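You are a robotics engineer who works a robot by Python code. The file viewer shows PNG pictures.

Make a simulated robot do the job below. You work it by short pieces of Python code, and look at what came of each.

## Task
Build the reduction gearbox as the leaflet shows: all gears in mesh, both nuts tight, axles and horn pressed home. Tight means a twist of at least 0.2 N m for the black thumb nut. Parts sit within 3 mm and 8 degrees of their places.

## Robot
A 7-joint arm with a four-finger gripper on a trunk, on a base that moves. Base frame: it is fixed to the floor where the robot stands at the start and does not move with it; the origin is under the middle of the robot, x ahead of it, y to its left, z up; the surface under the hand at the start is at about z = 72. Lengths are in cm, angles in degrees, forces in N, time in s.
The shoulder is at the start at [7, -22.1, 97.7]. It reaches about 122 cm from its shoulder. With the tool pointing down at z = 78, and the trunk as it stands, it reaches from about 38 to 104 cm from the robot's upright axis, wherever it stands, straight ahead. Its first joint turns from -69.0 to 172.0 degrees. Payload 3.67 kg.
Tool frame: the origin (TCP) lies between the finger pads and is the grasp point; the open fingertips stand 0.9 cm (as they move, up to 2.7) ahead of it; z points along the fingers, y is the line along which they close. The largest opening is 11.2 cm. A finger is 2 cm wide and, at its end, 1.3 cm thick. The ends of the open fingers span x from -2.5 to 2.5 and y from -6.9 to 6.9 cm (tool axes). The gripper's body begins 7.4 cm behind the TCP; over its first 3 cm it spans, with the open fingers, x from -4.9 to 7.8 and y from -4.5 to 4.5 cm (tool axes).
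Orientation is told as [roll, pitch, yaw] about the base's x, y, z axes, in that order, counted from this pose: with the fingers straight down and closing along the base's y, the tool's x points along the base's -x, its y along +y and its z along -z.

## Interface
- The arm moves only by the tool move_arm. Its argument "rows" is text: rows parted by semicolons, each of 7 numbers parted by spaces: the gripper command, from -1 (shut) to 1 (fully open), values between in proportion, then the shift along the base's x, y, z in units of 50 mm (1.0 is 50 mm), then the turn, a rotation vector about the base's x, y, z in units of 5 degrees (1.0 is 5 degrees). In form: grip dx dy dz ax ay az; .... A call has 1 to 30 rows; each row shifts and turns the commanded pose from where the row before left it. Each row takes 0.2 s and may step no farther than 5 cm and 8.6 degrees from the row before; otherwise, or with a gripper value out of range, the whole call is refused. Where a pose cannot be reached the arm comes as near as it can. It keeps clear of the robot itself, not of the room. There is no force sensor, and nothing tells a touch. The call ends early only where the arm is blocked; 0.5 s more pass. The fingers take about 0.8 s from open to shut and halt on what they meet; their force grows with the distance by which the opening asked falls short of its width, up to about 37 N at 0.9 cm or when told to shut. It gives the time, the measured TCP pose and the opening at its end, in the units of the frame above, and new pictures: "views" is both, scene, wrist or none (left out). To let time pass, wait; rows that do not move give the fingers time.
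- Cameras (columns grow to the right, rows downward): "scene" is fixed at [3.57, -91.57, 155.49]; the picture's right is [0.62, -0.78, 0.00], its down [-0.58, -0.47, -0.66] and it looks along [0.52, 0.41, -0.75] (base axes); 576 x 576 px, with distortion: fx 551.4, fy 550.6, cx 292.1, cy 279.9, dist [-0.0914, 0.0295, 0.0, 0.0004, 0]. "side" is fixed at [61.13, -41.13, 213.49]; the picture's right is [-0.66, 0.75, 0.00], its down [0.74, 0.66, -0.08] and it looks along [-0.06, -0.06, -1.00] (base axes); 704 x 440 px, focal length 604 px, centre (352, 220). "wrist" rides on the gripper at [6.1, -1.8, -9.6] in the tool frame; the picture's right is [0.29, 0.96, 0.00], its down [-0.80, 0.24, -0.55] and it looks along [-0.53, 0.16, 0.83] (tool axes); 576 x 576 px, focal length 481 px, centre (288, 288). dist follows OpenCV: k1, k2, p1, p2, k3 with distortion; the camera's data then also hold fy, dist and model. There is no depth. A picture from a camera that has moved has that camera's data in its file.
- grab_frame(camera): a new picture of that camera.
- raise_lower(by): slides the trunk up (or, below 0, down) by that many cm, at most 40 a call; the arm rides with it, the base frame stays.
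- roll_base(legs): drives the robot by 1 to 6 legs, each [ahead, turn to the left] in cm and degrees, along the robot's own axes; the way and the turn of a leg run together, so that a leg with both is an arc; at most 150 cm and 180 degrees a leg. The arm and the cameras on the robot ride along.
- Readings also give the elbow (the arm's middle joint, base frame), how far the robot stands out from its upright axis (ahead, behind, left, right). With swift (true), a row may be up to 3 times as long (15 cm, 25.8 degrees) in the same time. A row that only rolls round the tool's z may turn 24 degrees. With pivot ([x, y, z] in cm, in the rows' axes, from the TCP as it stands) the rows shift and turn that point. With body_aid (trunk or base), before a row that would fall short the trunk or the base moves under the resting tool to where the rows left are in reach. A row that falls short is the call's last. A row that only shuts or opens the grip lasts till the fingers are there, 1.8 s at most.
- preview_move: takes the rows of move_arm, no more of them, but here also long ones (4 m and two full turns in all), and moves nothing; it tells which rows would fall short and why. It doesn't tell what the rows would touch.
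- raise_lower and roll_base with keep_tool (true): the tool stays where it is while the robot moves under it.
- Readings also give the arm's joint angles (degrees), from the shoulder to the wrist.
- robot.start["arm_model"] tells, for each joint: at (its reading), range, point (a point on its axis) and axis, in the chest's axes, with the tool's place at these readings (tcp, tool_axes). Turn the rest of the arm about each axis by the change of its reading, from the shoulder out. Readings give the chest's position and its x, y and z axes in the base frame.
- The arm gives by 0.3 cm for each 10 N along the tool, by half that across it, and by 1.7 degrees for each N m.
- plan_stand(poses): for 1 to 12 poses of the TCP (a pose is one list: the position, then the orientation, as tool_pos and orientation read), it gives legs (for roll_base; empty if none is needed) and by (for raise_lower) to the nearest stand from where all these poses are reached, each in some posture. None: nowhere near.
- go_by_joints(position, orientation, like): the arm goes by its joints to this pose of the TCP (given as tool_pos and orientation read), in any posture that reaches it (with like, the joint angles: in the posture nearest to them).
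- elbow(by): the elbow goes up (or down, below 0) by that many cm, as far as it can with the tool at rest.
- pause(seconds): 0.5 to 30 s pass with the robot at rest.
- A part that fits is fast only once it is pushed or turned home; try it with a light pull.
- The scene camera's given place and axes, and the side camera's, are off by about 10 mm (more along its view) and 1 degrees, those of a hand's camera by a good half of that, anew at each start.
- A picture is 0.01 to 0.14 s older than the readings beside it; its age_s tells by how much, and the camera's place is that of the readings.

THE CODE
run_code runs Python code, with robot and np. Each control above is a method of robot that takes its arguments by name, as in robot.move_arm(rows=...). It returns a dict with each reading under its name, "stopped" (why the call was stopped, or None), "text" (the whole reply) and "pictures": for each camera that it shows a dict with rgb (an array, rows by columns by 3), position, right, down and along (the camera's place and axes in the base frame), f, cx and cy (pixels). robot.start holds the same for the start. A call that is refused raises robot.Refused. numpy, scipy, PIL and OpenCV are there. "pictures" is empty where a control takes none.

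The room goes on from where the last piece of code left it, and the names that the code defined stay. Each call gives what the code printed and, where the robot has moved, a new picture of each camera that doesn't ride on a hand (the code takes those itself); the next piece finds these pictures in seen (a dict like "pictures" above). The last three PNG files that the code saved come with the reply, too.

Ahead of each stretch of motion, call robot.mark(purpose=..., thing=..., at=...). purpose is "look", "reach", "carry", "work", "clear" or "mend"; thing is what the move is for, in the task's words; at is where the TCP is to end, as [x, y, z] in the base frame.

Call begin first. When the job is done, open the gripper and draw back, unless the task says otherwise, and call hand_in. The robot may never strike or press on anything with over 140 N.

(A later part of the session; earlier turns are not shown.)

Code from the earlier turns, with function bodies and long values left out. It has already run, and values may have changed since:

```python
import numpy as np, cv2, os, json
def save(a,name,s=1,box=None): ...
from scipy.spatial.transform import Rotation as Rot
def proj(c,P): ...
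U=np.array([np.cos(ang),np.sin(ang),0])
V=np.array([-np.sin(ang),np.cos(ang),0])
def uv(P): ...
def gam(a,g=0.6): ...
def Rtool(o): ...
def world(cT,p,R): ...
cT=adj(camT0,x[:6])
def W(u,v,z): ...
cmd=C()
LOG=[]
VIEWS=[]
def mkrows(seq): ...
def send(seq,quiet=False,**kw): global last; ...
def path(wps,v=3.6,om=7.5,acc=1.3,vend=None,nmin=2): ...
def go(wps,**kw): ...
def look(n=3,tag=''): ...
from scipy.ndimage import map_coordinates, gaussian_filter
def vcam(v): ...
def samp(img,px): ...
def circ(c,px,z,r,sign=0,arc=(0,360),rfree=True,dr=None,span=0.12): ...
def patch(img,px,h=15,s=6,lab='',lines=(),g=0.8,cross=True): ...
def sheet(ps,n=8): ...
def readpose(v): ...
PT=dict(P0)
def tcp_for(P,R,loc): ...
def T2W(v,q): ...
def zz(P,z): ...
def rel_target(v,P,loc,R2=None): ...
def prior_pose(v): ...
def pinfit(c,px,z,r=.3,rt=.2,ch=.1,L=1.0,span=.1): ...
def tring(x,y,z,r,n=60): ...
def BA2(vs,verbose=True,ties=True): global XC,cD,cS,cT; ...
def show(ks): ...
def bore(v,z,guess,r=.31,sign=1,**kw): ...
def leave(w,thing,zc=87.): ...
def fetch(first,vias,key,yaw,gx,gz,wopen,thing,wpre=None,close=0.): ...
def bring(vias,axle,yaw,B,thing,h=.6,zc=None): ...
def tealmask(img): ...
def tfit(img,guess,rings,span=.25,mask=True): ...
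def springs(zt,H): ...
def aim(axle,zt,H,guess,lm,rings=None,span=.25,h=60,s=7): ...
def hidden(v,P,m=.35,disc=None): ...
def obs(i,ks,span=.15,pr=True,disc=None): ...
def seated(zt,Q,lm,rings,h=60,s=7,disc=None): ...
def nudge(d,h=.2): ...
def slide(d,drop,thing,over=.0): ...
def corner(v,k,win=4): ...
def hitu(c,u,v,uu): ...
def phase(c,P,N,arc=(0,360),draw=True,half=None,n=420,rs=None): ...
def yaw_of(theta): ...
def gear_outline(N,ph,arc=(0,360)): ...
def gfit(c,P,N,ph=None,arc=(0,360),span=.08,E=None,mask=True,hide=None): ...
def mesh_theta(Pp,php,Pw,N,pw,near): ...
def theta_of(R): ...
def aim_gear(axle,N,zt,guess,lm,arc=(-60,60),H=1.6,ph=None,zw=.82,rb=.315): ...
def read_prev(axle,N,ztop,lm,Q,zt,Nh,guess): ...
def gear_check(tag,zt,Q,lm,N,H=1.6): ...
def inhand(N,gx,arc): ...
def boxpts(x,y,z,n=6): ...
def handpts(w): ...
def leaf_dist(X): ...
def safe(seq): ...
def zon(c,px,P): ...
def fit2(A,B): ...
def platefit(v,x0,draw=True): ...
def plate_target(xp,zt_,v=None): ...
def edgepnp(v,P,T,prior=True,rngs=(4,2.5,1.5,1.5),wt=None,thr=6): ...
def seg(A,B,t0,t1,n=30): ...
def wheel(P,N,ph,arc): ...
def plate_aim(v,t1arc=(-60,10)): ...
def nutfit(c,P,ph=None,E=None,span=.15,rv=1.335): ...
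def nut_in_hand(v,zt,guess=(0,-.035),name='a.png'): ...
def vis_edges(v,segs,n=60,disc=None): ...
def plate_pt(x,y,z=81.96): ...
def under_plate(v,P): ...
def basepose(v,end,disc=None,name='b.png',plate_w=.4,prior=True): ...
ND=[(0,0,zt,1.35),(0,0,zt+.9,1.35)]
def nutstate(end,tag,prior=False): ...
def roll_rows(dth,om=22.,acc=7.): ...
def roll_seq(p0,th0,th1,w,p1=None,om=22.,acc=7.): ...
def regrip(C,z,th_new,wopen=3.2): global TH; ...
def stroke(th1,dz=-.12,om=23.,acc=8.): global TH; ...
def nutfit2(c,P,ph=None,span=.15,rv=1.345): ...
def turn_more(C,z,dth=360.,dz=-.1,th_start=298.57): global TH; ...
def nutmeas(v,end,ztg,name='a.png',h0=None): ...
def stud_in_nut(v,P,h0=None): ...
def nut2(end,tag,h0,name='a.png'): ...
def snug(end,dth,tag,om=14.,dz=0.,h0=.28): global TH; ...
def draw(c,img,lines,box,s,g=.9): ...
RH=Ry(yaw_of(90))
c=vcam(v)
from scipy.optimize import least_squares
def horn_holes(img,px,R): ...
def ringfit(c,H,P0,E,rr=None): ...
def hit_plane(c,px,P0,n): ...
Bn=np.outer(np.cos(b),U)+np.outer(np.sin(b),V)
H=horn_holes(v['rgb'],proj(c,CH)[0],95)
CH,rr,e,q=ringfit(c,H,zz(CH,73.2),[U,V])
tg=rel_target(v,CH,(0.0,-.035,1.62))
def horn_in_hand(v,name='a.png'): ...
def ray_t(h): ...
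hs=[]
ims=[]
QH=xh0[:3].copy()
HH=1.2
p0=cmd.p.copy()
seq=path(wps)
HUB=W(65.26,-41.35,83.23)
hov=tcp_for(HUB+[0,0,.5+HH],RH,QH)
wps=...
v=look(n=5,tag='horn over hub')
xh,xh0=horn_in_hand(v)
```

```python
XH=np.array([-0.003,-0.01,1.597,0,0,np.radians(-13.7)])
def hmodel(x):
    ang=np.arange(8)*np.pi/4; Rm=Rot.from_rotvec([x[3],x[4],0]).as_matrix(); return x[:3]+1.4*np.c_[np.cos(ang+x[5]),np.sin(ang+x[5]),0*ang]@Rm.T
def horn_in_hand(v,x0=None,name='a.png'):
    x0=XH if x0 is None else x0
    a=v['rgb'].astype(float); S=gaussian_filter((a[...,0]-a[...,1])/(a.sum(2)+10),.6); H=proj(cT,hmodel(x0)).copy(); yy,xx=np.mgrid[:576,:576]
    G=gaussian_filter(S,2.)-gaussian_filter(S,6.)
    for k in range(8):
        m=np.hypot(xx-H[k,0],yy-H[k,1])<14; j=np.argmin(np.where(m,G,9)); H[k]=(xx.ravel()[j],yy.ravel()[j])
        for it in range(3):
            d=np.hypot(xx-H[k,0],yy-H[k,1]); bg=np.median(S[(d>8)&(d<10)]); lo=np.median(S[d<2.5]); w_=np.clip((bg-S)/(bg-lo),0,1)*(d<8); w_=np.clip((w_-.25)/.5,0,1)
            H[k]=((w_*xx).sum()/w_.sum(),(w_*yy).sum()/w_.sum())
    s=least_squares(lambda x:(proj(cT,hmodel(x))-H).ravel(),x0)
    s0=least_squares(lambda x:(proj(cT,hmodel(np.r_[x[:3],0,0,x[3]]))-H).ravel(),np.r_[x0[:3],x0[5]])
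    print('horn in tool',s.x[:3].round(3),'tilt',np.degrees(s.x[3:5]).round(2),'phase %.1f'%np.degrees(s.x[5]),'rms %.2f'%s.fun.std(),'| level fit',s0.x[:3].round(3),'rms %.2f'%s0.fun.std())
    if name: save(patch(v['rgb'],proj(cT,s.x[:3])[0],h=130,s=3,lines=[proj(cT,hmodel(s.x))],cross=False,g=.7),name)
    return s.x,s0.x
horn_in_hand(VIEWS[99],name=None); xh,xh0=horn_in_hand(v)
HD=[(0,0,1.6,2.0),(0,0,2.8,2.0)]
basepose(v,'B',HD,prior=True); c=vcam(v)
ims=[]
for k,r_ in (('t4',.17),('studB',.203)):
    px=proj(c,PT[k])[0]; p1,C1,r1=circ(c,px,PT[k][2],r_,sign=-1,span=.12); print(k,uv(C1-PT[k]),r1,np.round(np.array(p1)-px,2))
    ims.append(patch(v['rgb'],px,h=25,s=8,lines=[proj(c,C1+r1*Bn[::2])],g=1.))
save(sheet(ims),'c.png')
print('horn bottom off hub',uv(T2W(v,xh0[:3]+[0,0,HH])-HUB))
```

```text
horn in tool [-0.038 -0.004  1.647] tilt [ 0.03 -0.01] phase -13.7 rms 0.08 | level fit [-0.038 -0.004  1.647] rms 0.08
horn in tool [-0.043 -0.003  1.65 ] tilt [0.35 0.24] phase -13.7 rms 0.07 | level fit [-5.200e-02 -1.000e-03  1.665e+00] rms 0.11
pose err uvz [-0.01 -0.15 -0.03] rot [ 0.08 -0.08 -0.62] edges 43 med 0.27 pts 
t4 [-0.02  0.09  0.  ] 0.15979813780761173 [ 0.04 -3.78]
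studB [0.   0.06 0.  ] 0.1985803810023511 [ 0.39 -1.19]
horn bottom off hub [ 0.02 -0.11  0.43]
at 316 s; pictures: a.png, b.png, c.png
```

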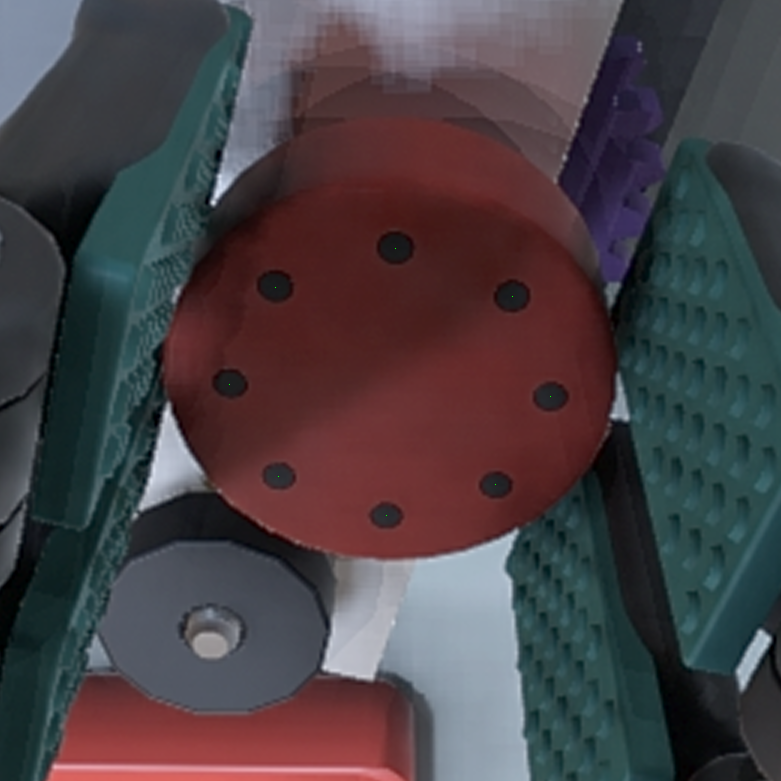

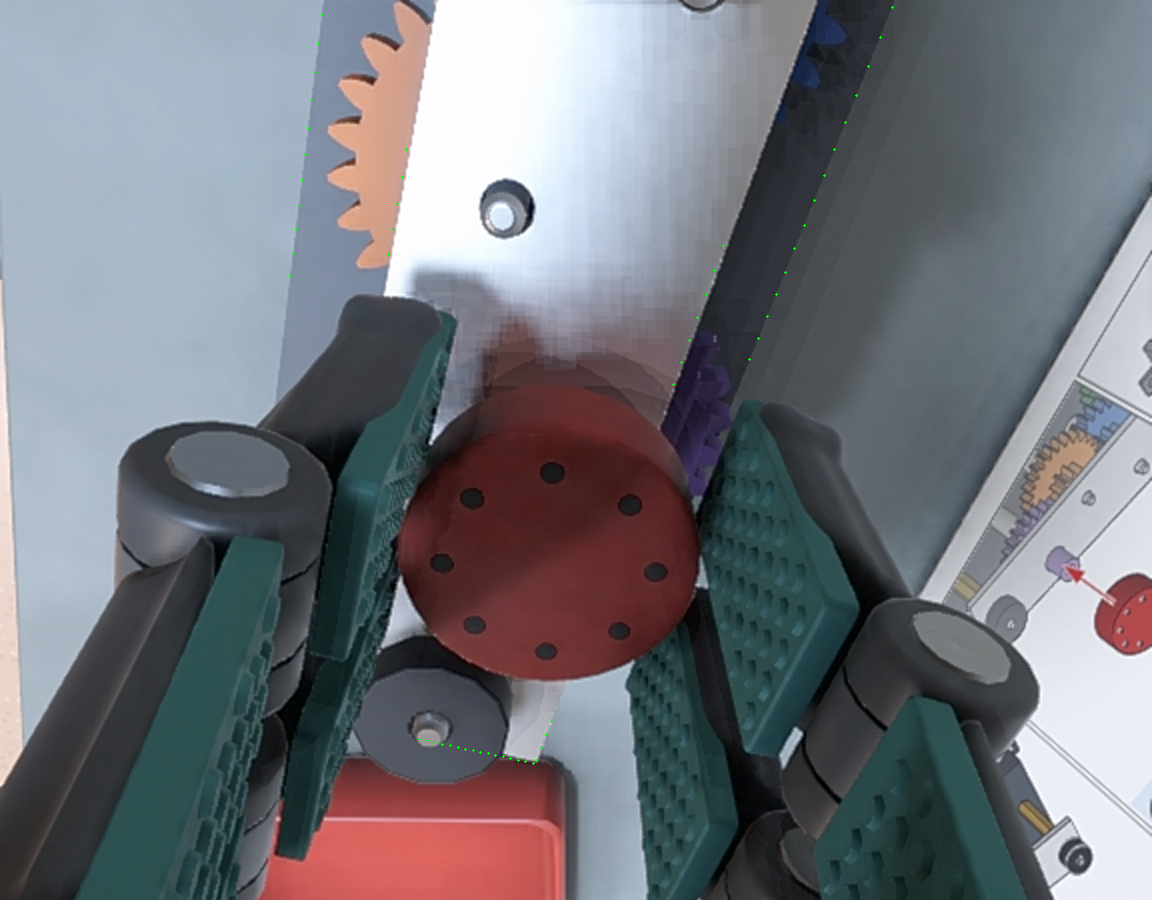

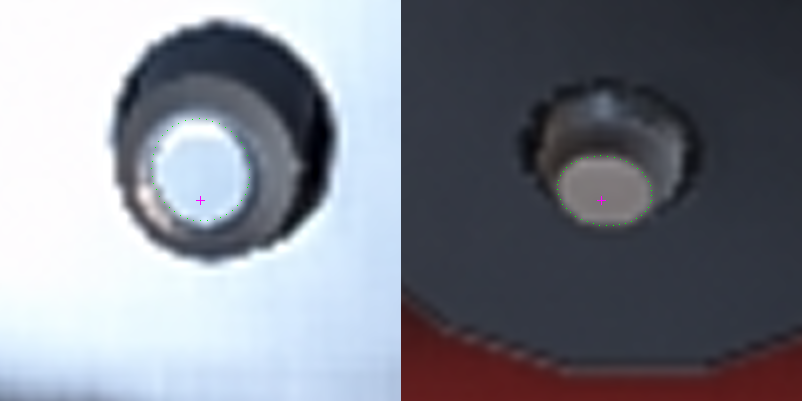

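```python
def hornstate(tag,v=None,x0=None):
    v=v or look(n=5,tag=tag); prior_pose(v); v['obs']={}
    basepose(v,'B',HD,prior=False,name=None); c=vcam(v); ims=[]
    for k,r_ in (('t4',.16),('studB',.2)):
        px=proj(c,PT[k])[0]
        if hidden(v,PT[k],disc=HD): continue
        p1,C1,r1=circ(c,px,PT[k][2],r_,sign=-1,span=.15); v['obs'][k]=p1
        ims.append(patch(v['rgb'],px,h=25,s=8,lines=[proj(c,C1+r1*Bn[::2])],g=1.))
    ob=dict(v['obs']); basepose(v,'B',HD,prior=False)
    if ims: save(sheet(ims),'c.png')
    x,x0_=horn_in_hand(v,x0); top=T2W(v,x[:3]); v['horn']=x
    print('horn top',uv(top),'bottom off hub top',uv(T2W(v,x[:3]+Rot.from_rotvec([x[3],x[4],0]).apply([0,0,HH]))-HUB),'opening',v['w']); return v
v=hornstate('',v)
off=T2W(v,v['horn'][:3]+[0,0,HH])-HUB
tg=cmd.p-zz(off,0); tg[2]=cmd.p[2]-off[2]-.45; print(uv(tg))
robot.mark(purpose='carry',thing='red horn',at=tg.round(1).tolist())
send(path([(zz(tg,cmd.p[2]-.2),RH,0.,.5),(tg,RH,0.,.4)]))
v=hornstate('horn entering')
```

```text
pose err uvz [-0.03 -0.19 -0.04] rot [ 0.09 -0.12 -0.66] edges 44 med 0.26 pts 
pose err uvz [-0.01 -0.24 -0.05] rot [ 0.13 -0.06 -0.68] edges 37 med 0.15 pts [[1.4, 0.2], [-0.1, -0.1]]
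horn in tool [-0.043 -0.003  1.65 ] tilt [0.35 0.24] phase -13.7 rms 0.07 | level fit [-5.200e-02 -1.000e-03  1.665e+00] rms 0.11
horn top [ 65.29 -41.54  84.86] bottom off hub top [ 0.02 -0.18  0.43] opening 3.83
[ 65.27 -41.08  85.68]
t 317.1 uvz [ 65.13 -41.22  86.06] ori [0.2, 0.0, -113.4] err uvz [-0.14 -0.14  0.38] rot [-0.08 -0.18 -0.6 ] open 3.83 j [148.9, 4.2, -55.8, 120.0, 34.6, -43.5, 34.4]
view 101 horn entering cam in tool [ 6.171 -1.645 -9.546] [ 0.205 -0.145  0.187]
pose err uvz [ 0.02 -0.17  0.39] rot [-0.12 -0.09 -0.7 ] edges 38 med 0.2 pts 
pose err uvz [ 0.02 -0.21  0.39] rot [-0.1  -0.05 -0.72] edges 37 med 0.13 pts [[1.1, 0.2], [-0.1, -0.1]]
horn in tool [-0.04  -0.004  1.646] tilt [0.31 0.22] phase -13.7 rms 0.06 | level fit [-0.049 -0.002  1.66 ] rms 0.10
horn top [ 65.29 -41.33  84.42] bottom off hub top [ 0.03  0.02 -0.01] opening 3.83
at 317 s; pictures: scene, side, b.png, c.png, a.png
```

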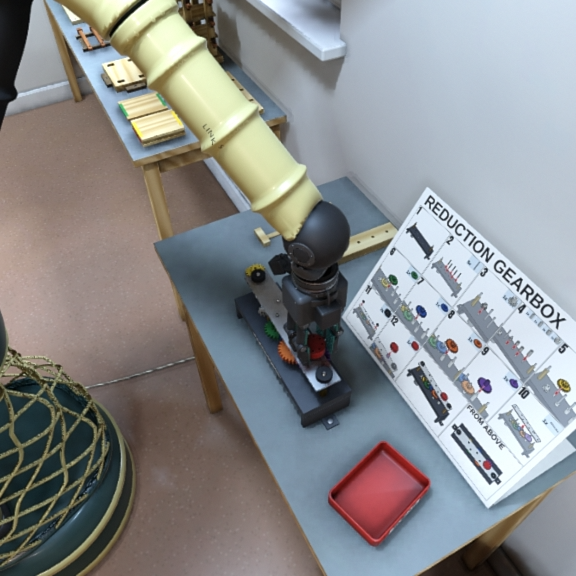

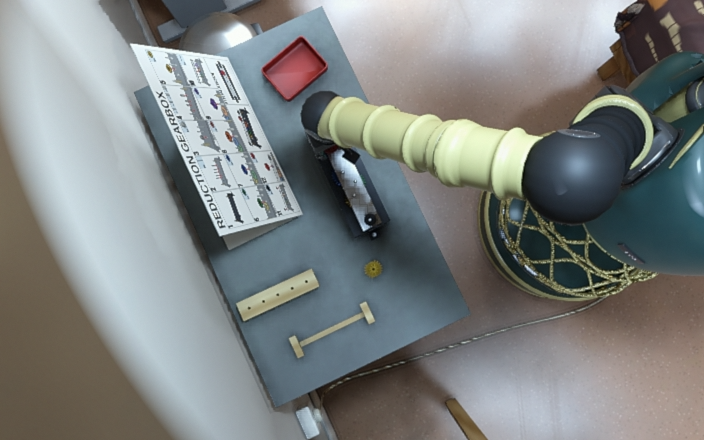

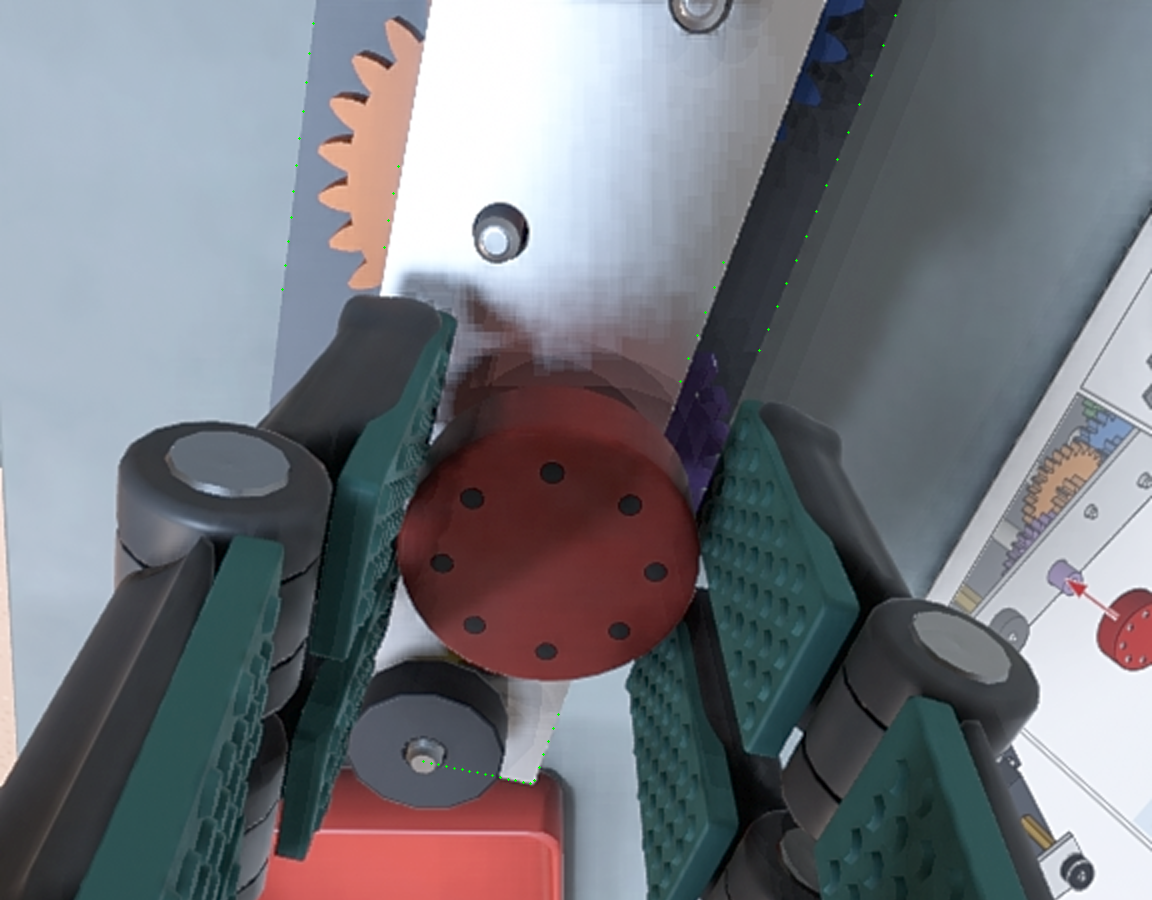

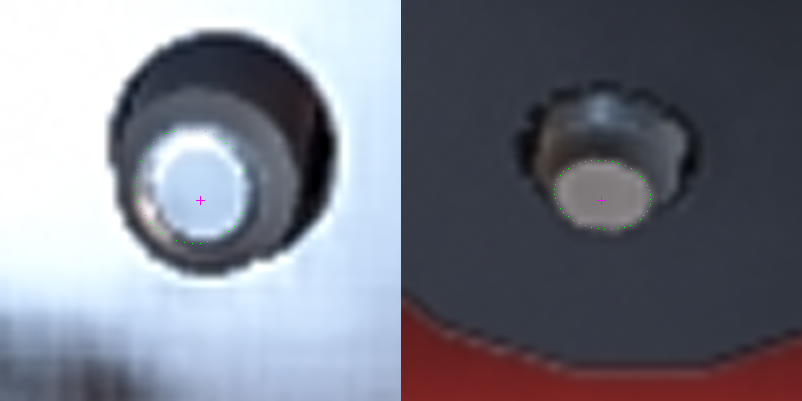

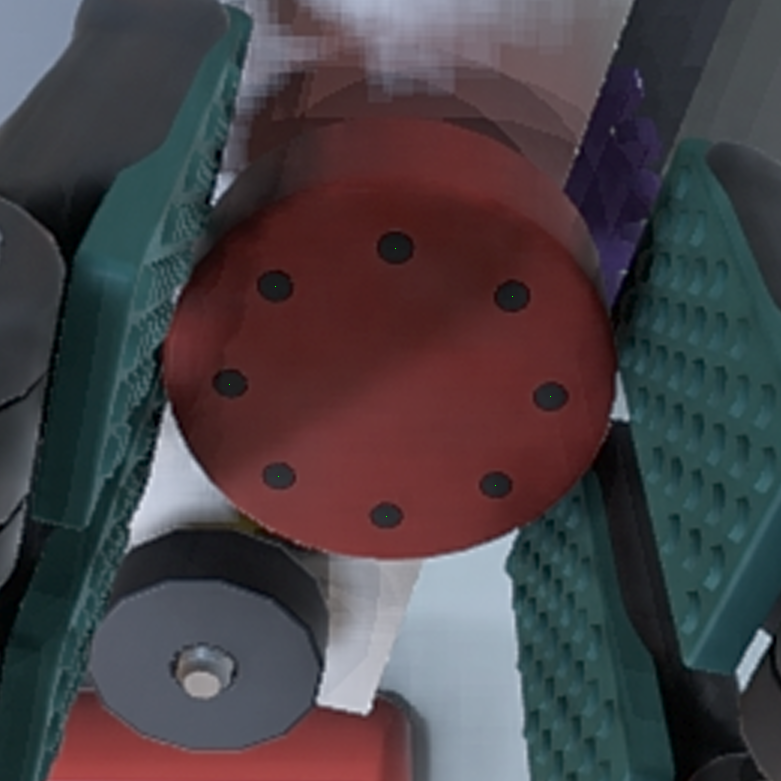

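```python
tg=cmd.p+W(-.02,-.01,-.5)
robot.mark(purpose='work',thing='red horn',at=tg.round(1).tolist())
send(path([(tg,RH,0.,.25)]))
v=hornstate('horn press 1')
```

```text
t 317.7 uvz [ 65.1  -41.2   86.04] ori [0.1, -0.4, -113.4] err uvz [-0.15 -0.11  0.86] rot [-0.41  0.06 -0.6 ] open 3.83 j [148.9, 4.1, -55.8, 120.1, 34.7, -43.2, 34.4]
view 102 horn press 1 cam in tool [ 6.061 -1.861 -9.596] [-0.071 -0.027  0.078]
pose err uvz [-0.3  -0.17  0.85] rot [-0.42  0.05 -0.66] edges 22 med 0.38 pts 
pose err uvz [ 0.04 -0.24  0.69] rot [-0.43  1.64 -0.58] edges 22 med 0.37 pts [[0.3, 0.0], [1.0, 0.2]]
horn in tool [-0.043 -0.003  1.649] tilt [0.33 0.21] phase -13.6 rms 0.08 | level fit [-5.100e-02 -1.000e-03  1.662e+00] rms 0.11
horn top [ 65.24 -41.4   84.22] bottom off hub top [-0.05 -0.07 -0.21] opening 3.83
at 318 s; pictures: scene, side, b.png, c.png, a.png
```

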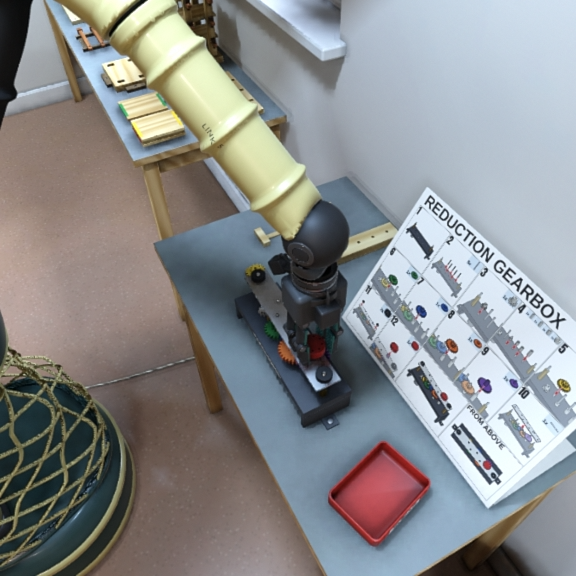

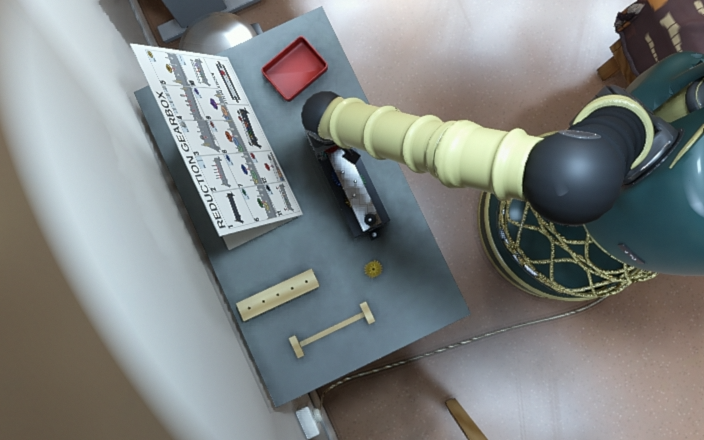

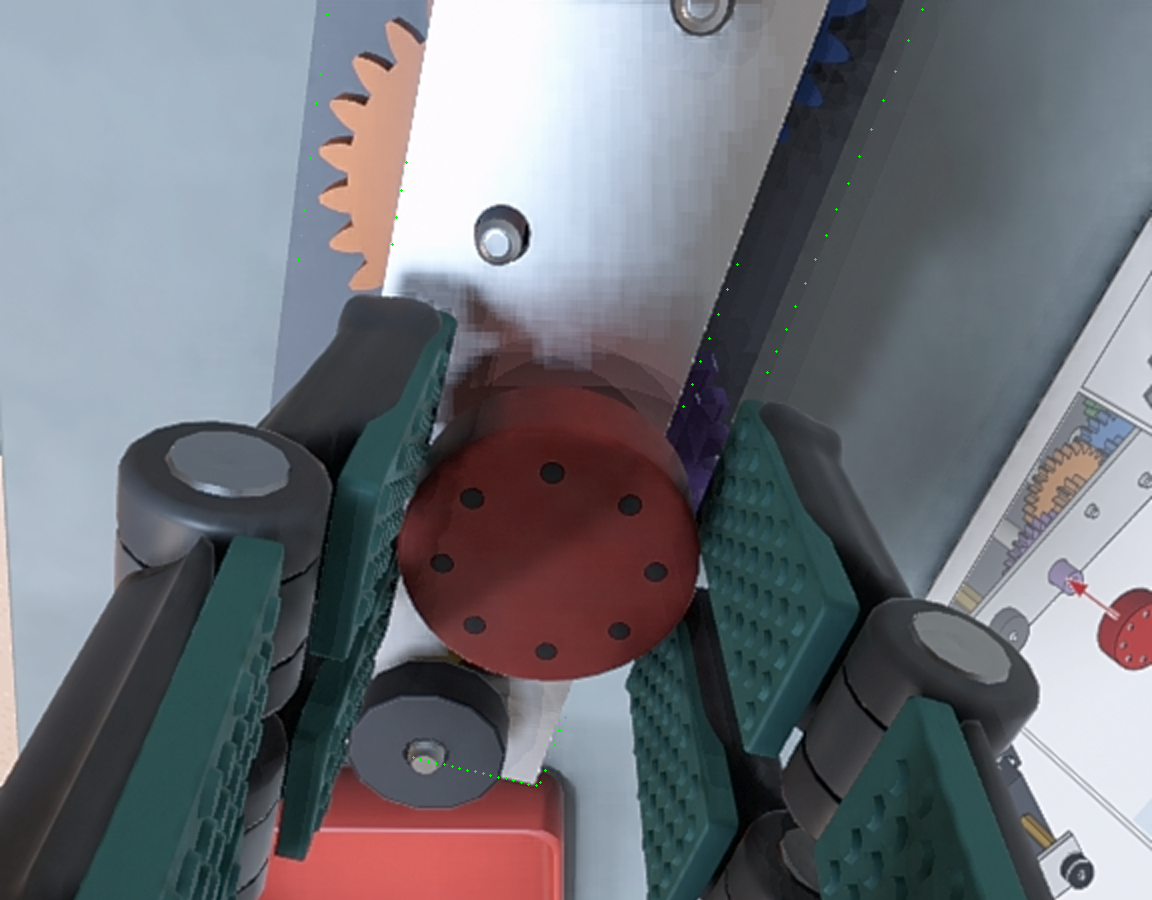

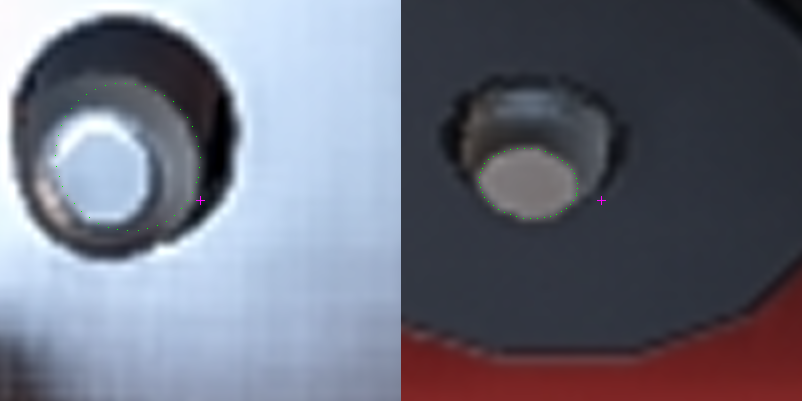

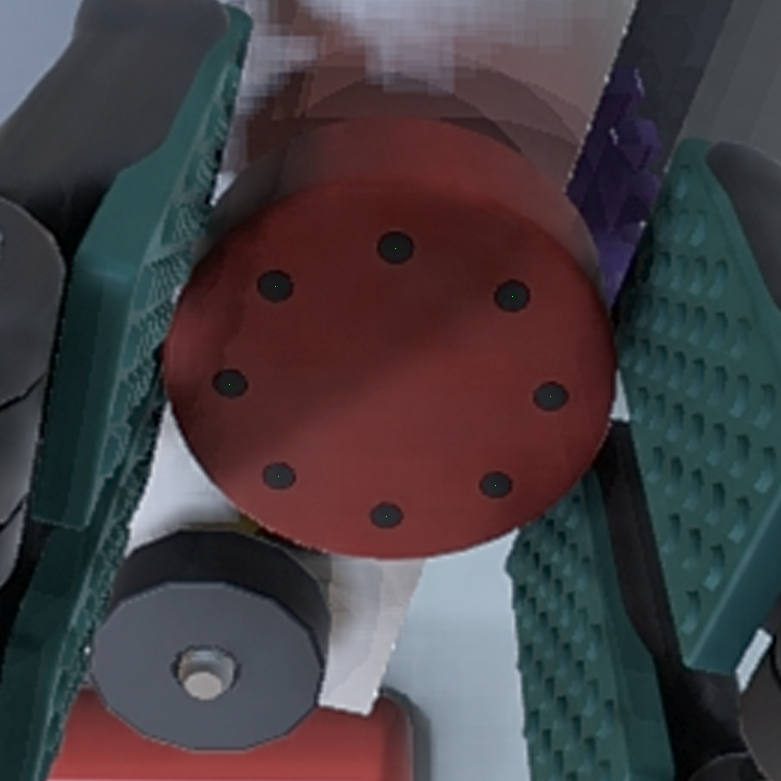

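```python
for i,L_ in enumerate(LOG):
    p=np.array(L_[3]['tool_pos']); e=p-L_[0]
    if e[2]>.25 or (i+1<len(LOG) and LOG[i+1][3]['tool_pos'][2]-LOG[i+1][0][2]>.25):
        R=Rtool(L_[3]['orientation']); a=np.degrees(Rot.from_matrix(R@L_[1].T).as_rotvec())
        print(i,'t',L_[3]['time'],'cmd',uv(L_[0]),'th',round(theta_of(L_[1])),'err',uv(e),'rot uvz',uv(a),'open',L_[3]['opening'])
def refit(v,v0,disc=HD,pts=(('t4',.16),('studB',.2))):
    """pose from the points first (started at view v0's pixels), then with the edges"""
    prior_pose(v); c0=vcam(v0); v['obs']={}
    for k,r_ in pts:
        c=dict(c0); c['rgb']=v['rgb']; p1,C1,r1=circ(c,v0['obs'][k],PT[k][2],r_,sign=-1,span=.06,rfree=False); v['obs'][k]=p1
    basepose(v,'B',disc,prior=False)
refit(VIEWS[102],VIEWS[101]); refit(VIEWS[101],VIEWS[101]); refit(VIEWS[100],VIEWS[100])
for i in (100,101,102):
    vv=VIEWS[i]; print(i,np.round([vv['obs']['t4'],vv['obs']['studB']],2).ravel(),'horn bottom off hub',uv(T2W(vv,vv['horn'][:3]+[0,0,HH])-HUB))
```

```text
7 t 15.3 cmd [ 65.33 -30.64  83.41] th 90 err [ 0.1  -0.05  0.14] rot uvz [ 0.3  0.1 -0.1] open 0.59
8 t 16.0 cmd [ 65.33 -30.64  82.51] th 90 err [-0.08 -0.04  0.71] rot uvz [0.4 0.1 0.1] open 0.59
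9 t 16.8 cmd [ 65.33 -30.64  82.01] th 90 err [-0.03 -0.09  0.96] rot uvz [ 0.6 -0.1  0.1] open 0.59
13 t 26.6 cmd [ 63.74 -33.42  85.37] th 90 err [-0.01 -0.05 -0.  ] rot uvz [0.2 0.2 0.1] open 0.57
14 t 28.8 cmd [ 63.75 -33.48  82.2 ] th 90 err [-0.13 -0.07  0.77] rot uvz [ 0.5 -0.2 -0.1] open 0.57
18 t 37.6 cmd [ 65.33 -36.43  85.37] th 90 err [-0.04 -0.07 -0.05] rot uvz [0.1 0.1 0. ] open 0.61
19 t 39.9 cmd [ 65.34 -36.5   82.15] th 90 err [ 0.01 -0.06  0.77] rot uvz [ 0.6 -0.1  0.1] open 0.61
23 t 49.3 cmd [ 63.7  -39.67  85.39] th 90 err [-0.13 -0.08 -0.08] rot uvz [-0.   0.1 -0. ] open 0.6
24 t 51.4 cmd [ 63.76 -39.66  82.15] th 90 err [-0.14 -0.04  0.83] rot uvz [0.6 0.  0.1] open 0.6
28 t 62.1 cmd [ 66.35 -42.59  85.39] th 130 err [-0.06 -0.05 -0.02] rot uvz [ 0.02  0.28 -0.1 ] open 0.6
29 t 64.2 cmd [ 66.35 -42.59  82.15] th 130 err [-0.12  0.03  0.81] rot uvz [0.32 0.4  0.1 ] open 0.6
36 t 77.3 cmd [ 62.   -26.37  82.78] th 180 err [ 0.03  0.02 -0.04] rot uvz [-0.   0.1 -0. ] open 1.32
37 t 78.8 cmd [ 62.01 -26.46  80.56] th 180 err [-0.05  0.09  0.45] rot uvz [0. 0. 0.] open 1.32
91 t 208.3 cmd [ 64.41 -46.1   85.14] th 295 err [ 0.01 -0.05  0.25] rot uvz [-0.05 -0.13 -0.1 ] open 2.47
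92 t 212.1 cmd [ 64.41 -46.1   85.09] th 350 err [-0.04 -0.18  0.27] rot uvz [-0.12 -0.08 -0.1 ] open 2.47
126 t 316.2 cmd [ 65.3  -41.26  86.56] th 90 err [-0.06 -0.2  -0.09] rot uvz [ 0.1 -0.1 -0.6] open 3.83
127 t 317.1 cmd [ 65.27 -41.08  85.68] th 90 err [-0.14 -0.14  0.38] rot uvz [-0.  -0.2 -0.6] open 3.83
128 t 317.7 cmd [ 65.25 -41.09  85.18] th 90 err [-0.15 -0.11  0.86] rot uvz [-0.4 -0.1 -0.6] open 3.83
pose err uvz [ 0.06 -0.19  0.72] rot [-0.43  1.79 -0.6 ] edges 21 med 0.58 pts [[2.5, 0.1], [0.3, 0.2]]
Traceback (most recent call last):
  File "code135", line 12, in <module>
    refit(VIEWS[102],VIEWS[101]); refit(VIEWS[101],VIEWS[101]); refit(VIEWS[100],VIEWS[100])
                                  ~~~~~^^^^^^^^^^^^^^^^^^^^^^^
  File "code135", line 10, in refit
    c=dict(c0); c['rgb']=v['rgb']; p1,C1,r1=circ(c,v0['obs'][k],PT[k][2],r_,sign=-1,span=.06,rfree=False); v['obs'][k]=p1
                                                   ~~~~~~~~~^^^
KeyError: 't4'
at 318 s; pictures: b.png
```

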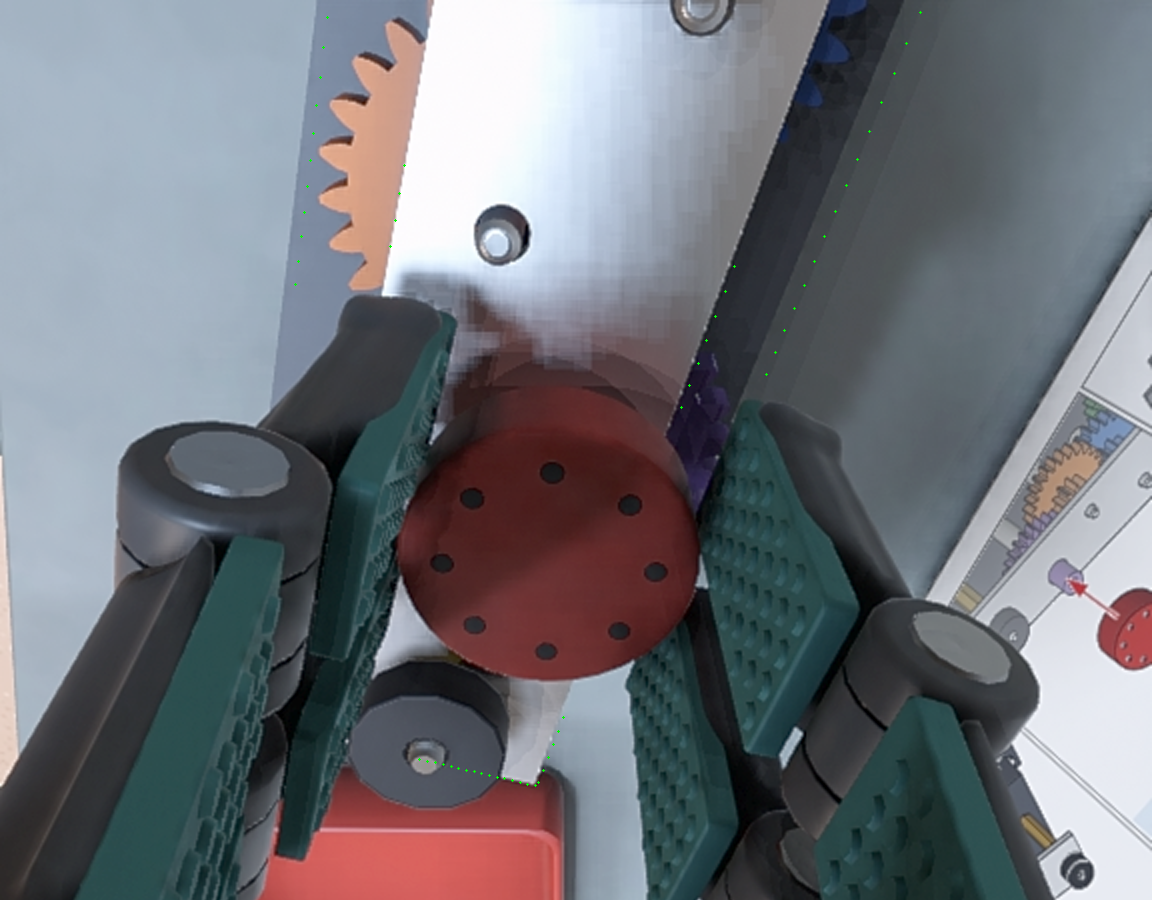

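```python
def fitpose(v,start,px0,disc=HD,wread=1.):
    """pose from tips and edges, started at the pose `start`"""
    v['pe'],v['Re']=start[0].copy(),start[1].copy(); v['obs']={}
    for k,r_ in (('t4',.16),('studB',.2)):
        c=vcam(v); p1,C1,r1=circ(c,px0[k] if px0 else proj(c,PT[k])[0],PT[k][2],r_,sign=-1,span=.1,rfree=False); v['obs'][k]=p1
    P,T=vis_edges(v,[(PT['bc1'],PT['bc2']),(PT['bc2'],PT['bc3']),(PT['bc3'],PT['bc4']),(PT['bc4'],PT['bc1'])],disc=disc,n=120)
    m=~under_plate(v,P); P,T=P[m],T[m]
    I=gaussian_filter(gam(v['rgb'],.7).astype(float),(.6,.6,0)); ks=list(v['obs']); X=np.array([PT[k] for k in ks]); o=np.array([v['obs'][k] for k in ks])
    a=readpose(v); dp=(a[0]+a[2])/2-v['cp']; dr=np.degrees(Rot.from_matrix(a[1]@v['cR'].T).as_rotvec()+Rot.from_matrix(a[3]@v['cR'].T).as_rotvec())/2
    vp=lambda d:(v['cp']+d[:3],Rot.from_rotvec(np.radians(d[3:])).as_matrix()@v['cR'])
    d=np.r_[v['pe']-v['cp'],np.degrees(Rot.from_matrix(v['Re']@v['cR'].T).as_rotvec())]
    for rng in (3,2,1.5):
        c=world(cT,*vp(d)); p=proj(c,P); t=proj(c,P+.01*T)-p; t/=np.linalg.norm(t,axis=1)[:,None]; n=np.c_[t[:,1],-t[:,0]]
        s_=np.arange(-rng,rng+.01,.125); G=np.stack([np.linalg.norm(samp(I,p+(a+.7)*n)-samp(I,p+(a-.7)*n),axis=1) for a in s_],1)
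        j=G.argmax(1); ok=(G.max(1)>6)&(j>0)&(j<len(s_)-1); q=p+s_[j][:,None]*n
        def f(y):
            c=world(cT,*vp(y)); return np.concatenate([((proj(c,P)-q)*n).sum(1)[ok]/1.5,wread*(y-np.r_[dp,dr])/[.08,.08,.06,.08,.08,.08],((proj(c,X)-o)/.4).ravel()])
        d=least_squares(f,d,loss='soft_l1').x
    v['pe'],v['Re']=vp(d)
    print(v['tag'],'err',uv(d[:3]),'rot uvz',uv(d[3:]),'read',uv(dp),uv(dr),'edges',ok.sum(),'pts',(proj(vcam(v),X)-o).round(1).tolist())
st={i:(VIEWS[i]['pe'].copy(),VIEWS[i]['Re'].copy()) for i in (100,101)}
st[101]=(VIEWS[101]['cp']+W(.02,-.21,.39),Rot.from_rotvec(np.radians([-.1,-.05,-.72])).as_matrix()@VIEWS[101]['cR'])
fitpose(VIEWS[100],st[100],None); fitpose(VIEWS[101],st[101],None); fitpose(VIEWS[102],(VIEWS[101]['pe'],VIEWS[101]['Re']),None)
for i in (100,101,102):
    vv=VIEWS[i]; print(i,np.round([vv['obs']['t4'],vv['obs']['studB']],2).ravel(),'horn bottom off hub',uv(T2W(vv,vv['horn'][:3]+[0,0,HH])-HUB))
# relative motion from all the scene's corners
g1=cv2.cvtColor(VIEWS[101]['rgb'].astype(np.uint8),cv2.COLOR_RGB2GRAY); g2=cv2.cvtColor(VIEWS[102]['rgb'].astype(np.uint8),cv2.COLOR_RGB2GRAY)
p1=cv2.goodFeaturesToTrack(g1,200,.02,12); p2,ok,er=cv2.calcOpticalFlowPyrLK(g1,g2,p1,None,winSize=(13,13),maxLevel=1)
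a=cv2.resize(gam(VIEWS[102]['rgb'],.8),None,fx=1.8,fy=1.8)
for s_,e_ in zip(p1[:,0],p2[:,0]): cv2.arrowedLine(a,tuple((s_*1.8).astype(int).tolist()),tuple((s_*1.8+(e_-s_)*20).astype(int).tolist()),(0,255,0),1)
save(a,'a.png')
```

```text
horn over hub err [-0.   -0.25 -0.06] rot uvz [ 0.15  0.   -0.68] read [-0.09 -0.17 -0.07] [ 0.14 -0.02 -0.65] edges 53 pts [[0.3, 0.2], [-0.1, -0.2]]
horn entering err [ 0.02 -0.22  0.38] rot uvz [-0.06 -0.08 -0.72] read [-0.09 -0.13  0.36] [-0.07 -0.1  -0.69] edges 51 pts [[0.3, 0.2], [-0.1, -0.2]]
horn press 1 err [ 0.02 -0.18  0.88] rot uvz [-0.39 -0.14 -0.69] read [-0.18 -0.15  0.86] [-0.41 -0.13 -0.64] edges 51 pts [[0.2, 0.2], [-0.1, -0.4]]
100 [250.3  107.52 213.92 368.57] horn bottom off hub [ 0.03 -0.2   0.42]
101 [247.02 119.76 211.11 381.67] horn bottom off hub [ 0.03  0.01 -0.01]
102 [247.83 120.79 211.76 382.03] horn bottom off hub [ 0.01  0.03 -0.02]
at 318 s; pictures: a.png
```

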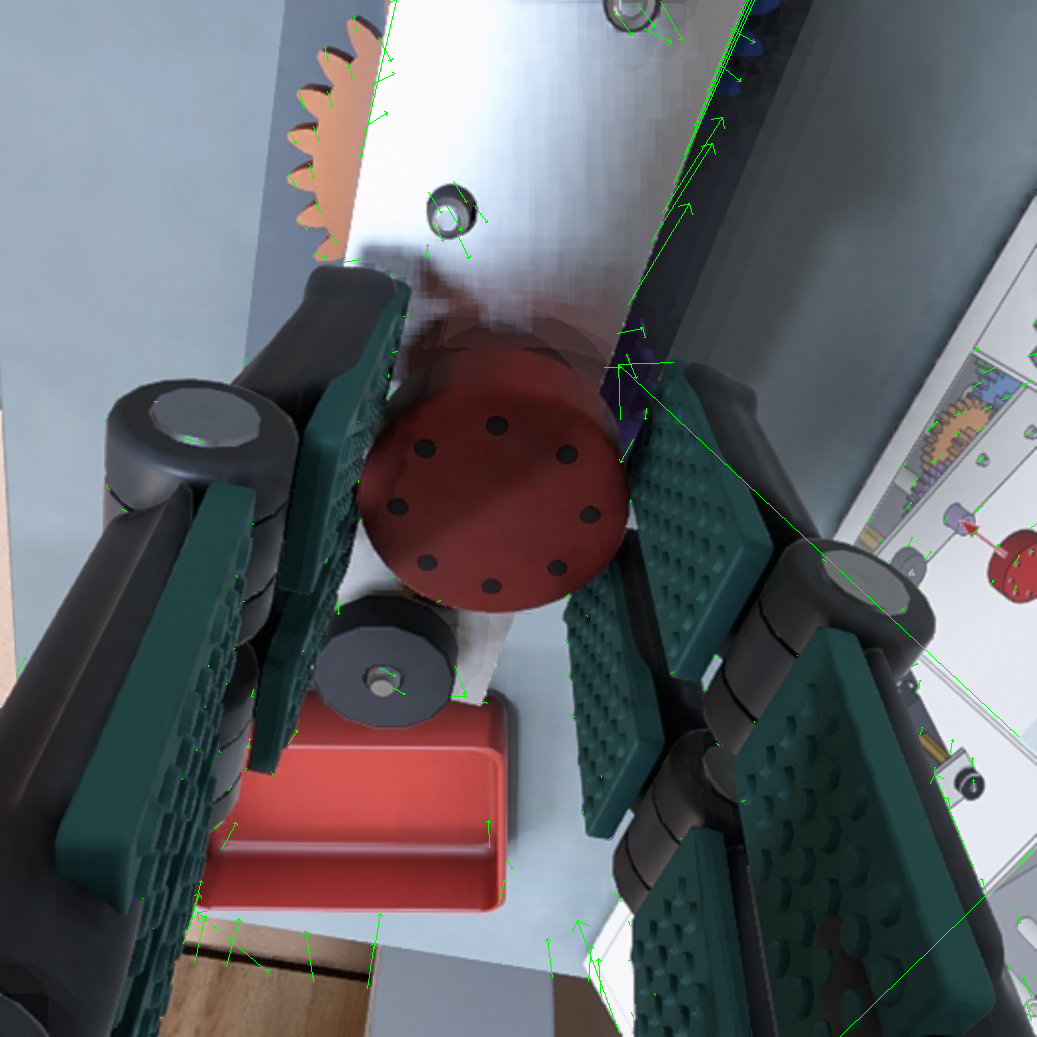

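```python
def hornstate(tag):
    v=look(n=5,tag=tag); prior_pose(v); v0=[w_ for w_ in VIEWS[:-1] if 'horn' in w_][-1]
    p=v0['pe'].copy(); p[2]=v['pe'][2]; 
    # coarse start: stud tip by colour near its last place
    best=None
    for du in (-.1,0,.1):
        for dv in (-.15,0,.15):
            v['pe']=p+W(du,dv,0); v['Re']=v0['Re']@(v0['cR'].T@v['cR']); c=vcam(v); I=gaussian_filter(v['rgb'].astype(float).sum(2),1.)[...,None]
            s_=0
            for k,r_ in (('t4',.16),('studB',.2)):
                s_+=np.mean(np.sqrt(np.maximum(samp(I,proj(c,PT[k]+(r_-.06)*Bn))-samp(I,proj(c,PT[k]+(r_+.08)*Bn)),0)))
            if best is None or s_>best[0]: best=(s_,v['pe'].copy(),v['Re'].copy())
    fitpose(v,best[1:],None); x,x0_=horn_in_hand(v,v0['horn'],name=None); v['horn']=x; c=vcam(v)
    save(sheet([patch(v['rgb'],proj(c,PT[k])[0],h=25,s=8,lines=[proj(c,PT[k]+r_*Bn[::2])],g=1.) for k,r_ in (('t4',.16),('studB',.2))]),'c.png')
    print('horn top',uv(T2W(v,x[:3])),'bottom off hub top',uv(T2W(v,x[:3]+[0,0,HH])-HUB),'opening',v['w']); return v
p0=cmd.p.copy(); pa=zz(p0,85.86)
robot.mark(purpose='work',thing='red horn',at=(pa+W(.03,-.15,0)).round(1).tolist())
send([(p0+[0,0,.35],RH,0.),(pa+W(0,-.02,0),RH,0.),(pa+W(.01,-.07,0),RH,0.),(pa+W(.02,-.11,0),RH,0.),(pa+W(.03,-.15,0),RH,0.)])
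v=hornstate('horn slid')
```

```text
t 318.8 uvz [ 65.14 -41.23  86.06] ori [0.0, 0.0, -113.5] err uvz [-0.14  0.01  0.2 ] rot [ 0.   0.  -0.7] open 3.83 j [148.5, 3.9, -56.2, 120.0, 35.4, -43.9, 33.6]
view 103 horn slid cam in tool [ 6.164 -1.699 -9.65 ] [-0.061  0.107 -0.068]
Traceback (most recent call last):
  File "code137", line 19, in <module>
    v=hornstate('horn slid')
  File "code137", line 11, in hornstate
    s_+=np.mean(np.sqrt(np.maximum(samp(I,proj(c,PT[k]+(r_-.06)*Bn))-samp(I,proj(c,PT[k]+(r_+.08)*Bn)),0)))
                                   ~~~~^^^^^^^^^^^^^^^^^^^^^^^^^^^^^
  File "code9", line 9, in samp
    return np.stack([map_coordinates(img[...,i],[px[:,1],px[:,0]],order=1,mode='nearest') for i in range(3)],1)
                                     ~~~^^^^^^^
IndexError: index 1 is out of bounds for axis 2 with size 1
at 319 s; pictures: scene, side
```

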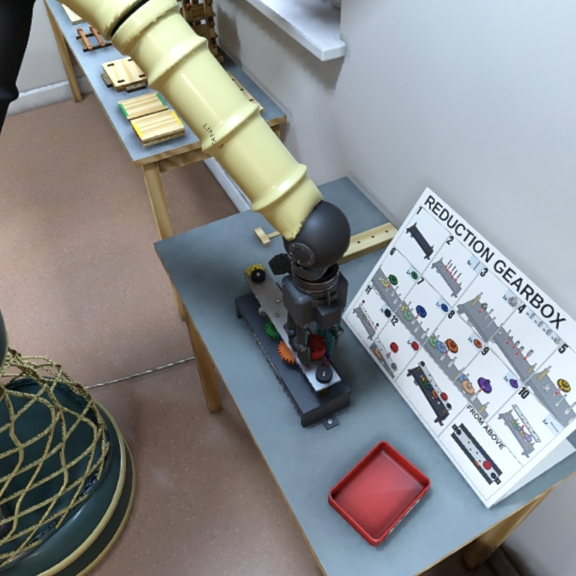

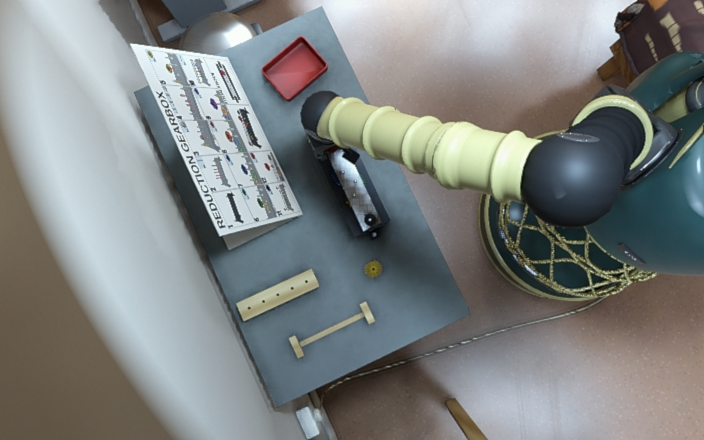

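```python
def hornstate(tag,v=None):
    v=v or look(n=5,tag=tag); prior_pose(v); v0=[w_ for w_ in VIEWS if 'horn' in w_ and w_ is not v][-1]
    p=v0['pe'].copy(); p[2]=v['pe'][2]; best=None; I=gaussian_filter(v['rgb'].astype(float),(1.,1.,0))
    for du in np.arange(-.2,.21,.05):
        for dv in np.arange(-.3,.31,.05):
            v['pe']=p+W(du,dv,0); v['Re']=v['cR']@v0['cR'].T@v0['Re']; c=vcam(v); s_=0
            for k,r_ in (('t4',.16),('studB',.2)):
                s_+=np.mean(np.sqrt(np.maximum((samp(I,proj(c,PT[k]+(r_-.05)*Bn))-samp(I,proj(c,PT[k]+(r_+.06)*Bn))).sum(1),0)))
            if best is None or s_>best[0]: best=(s_,v['pe'].copy(),v['Re'].copy())
    fitpose(v,best[1:],None); x,x0_=horn_in_hand(v,v0['horn'],name=None); v['horn']=x; c=vcam(v)
    save(sheet([patch(v['rgb'],proj(c,PT[k])[0],h=25,s=8,lines=[proj(c,PT[k]+r_*Bn[::2])],g=1.) for k,r_ in (('t4',.16),('studB',.2))]),'c.png')
    print('horn top',uv(T2W(v,x[:3])),'bottom off hub top',uv(T2W(v,x[:3]+[0,0,HH])-HUB),'opening',v['w']); return v
v=hornstate('',VIEWS[103])
```

```text
horn slid err [ 0.02 -0.06  0.21] rot uvz [ 0.07 -0.02 -0.68] read [-0.09  0.04  0.23] [ 0.05 -0.03 -0.67] edges 51 pts [[0.2, 0.2], [-0.0, -0.2]]
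horn in tool [-0.042 -0.003  1.65 ] tilt [0.35 0.14] phase -13.6 rms 0.06 | level fit [-0.049 -0.002  1.661] rms 0.10
horn top [ 65.3  -41.33  84.42] bottom off hub top [ 0.04  0.02 -0.01] opening 3.83
at 319 s; pictures: c.png
```

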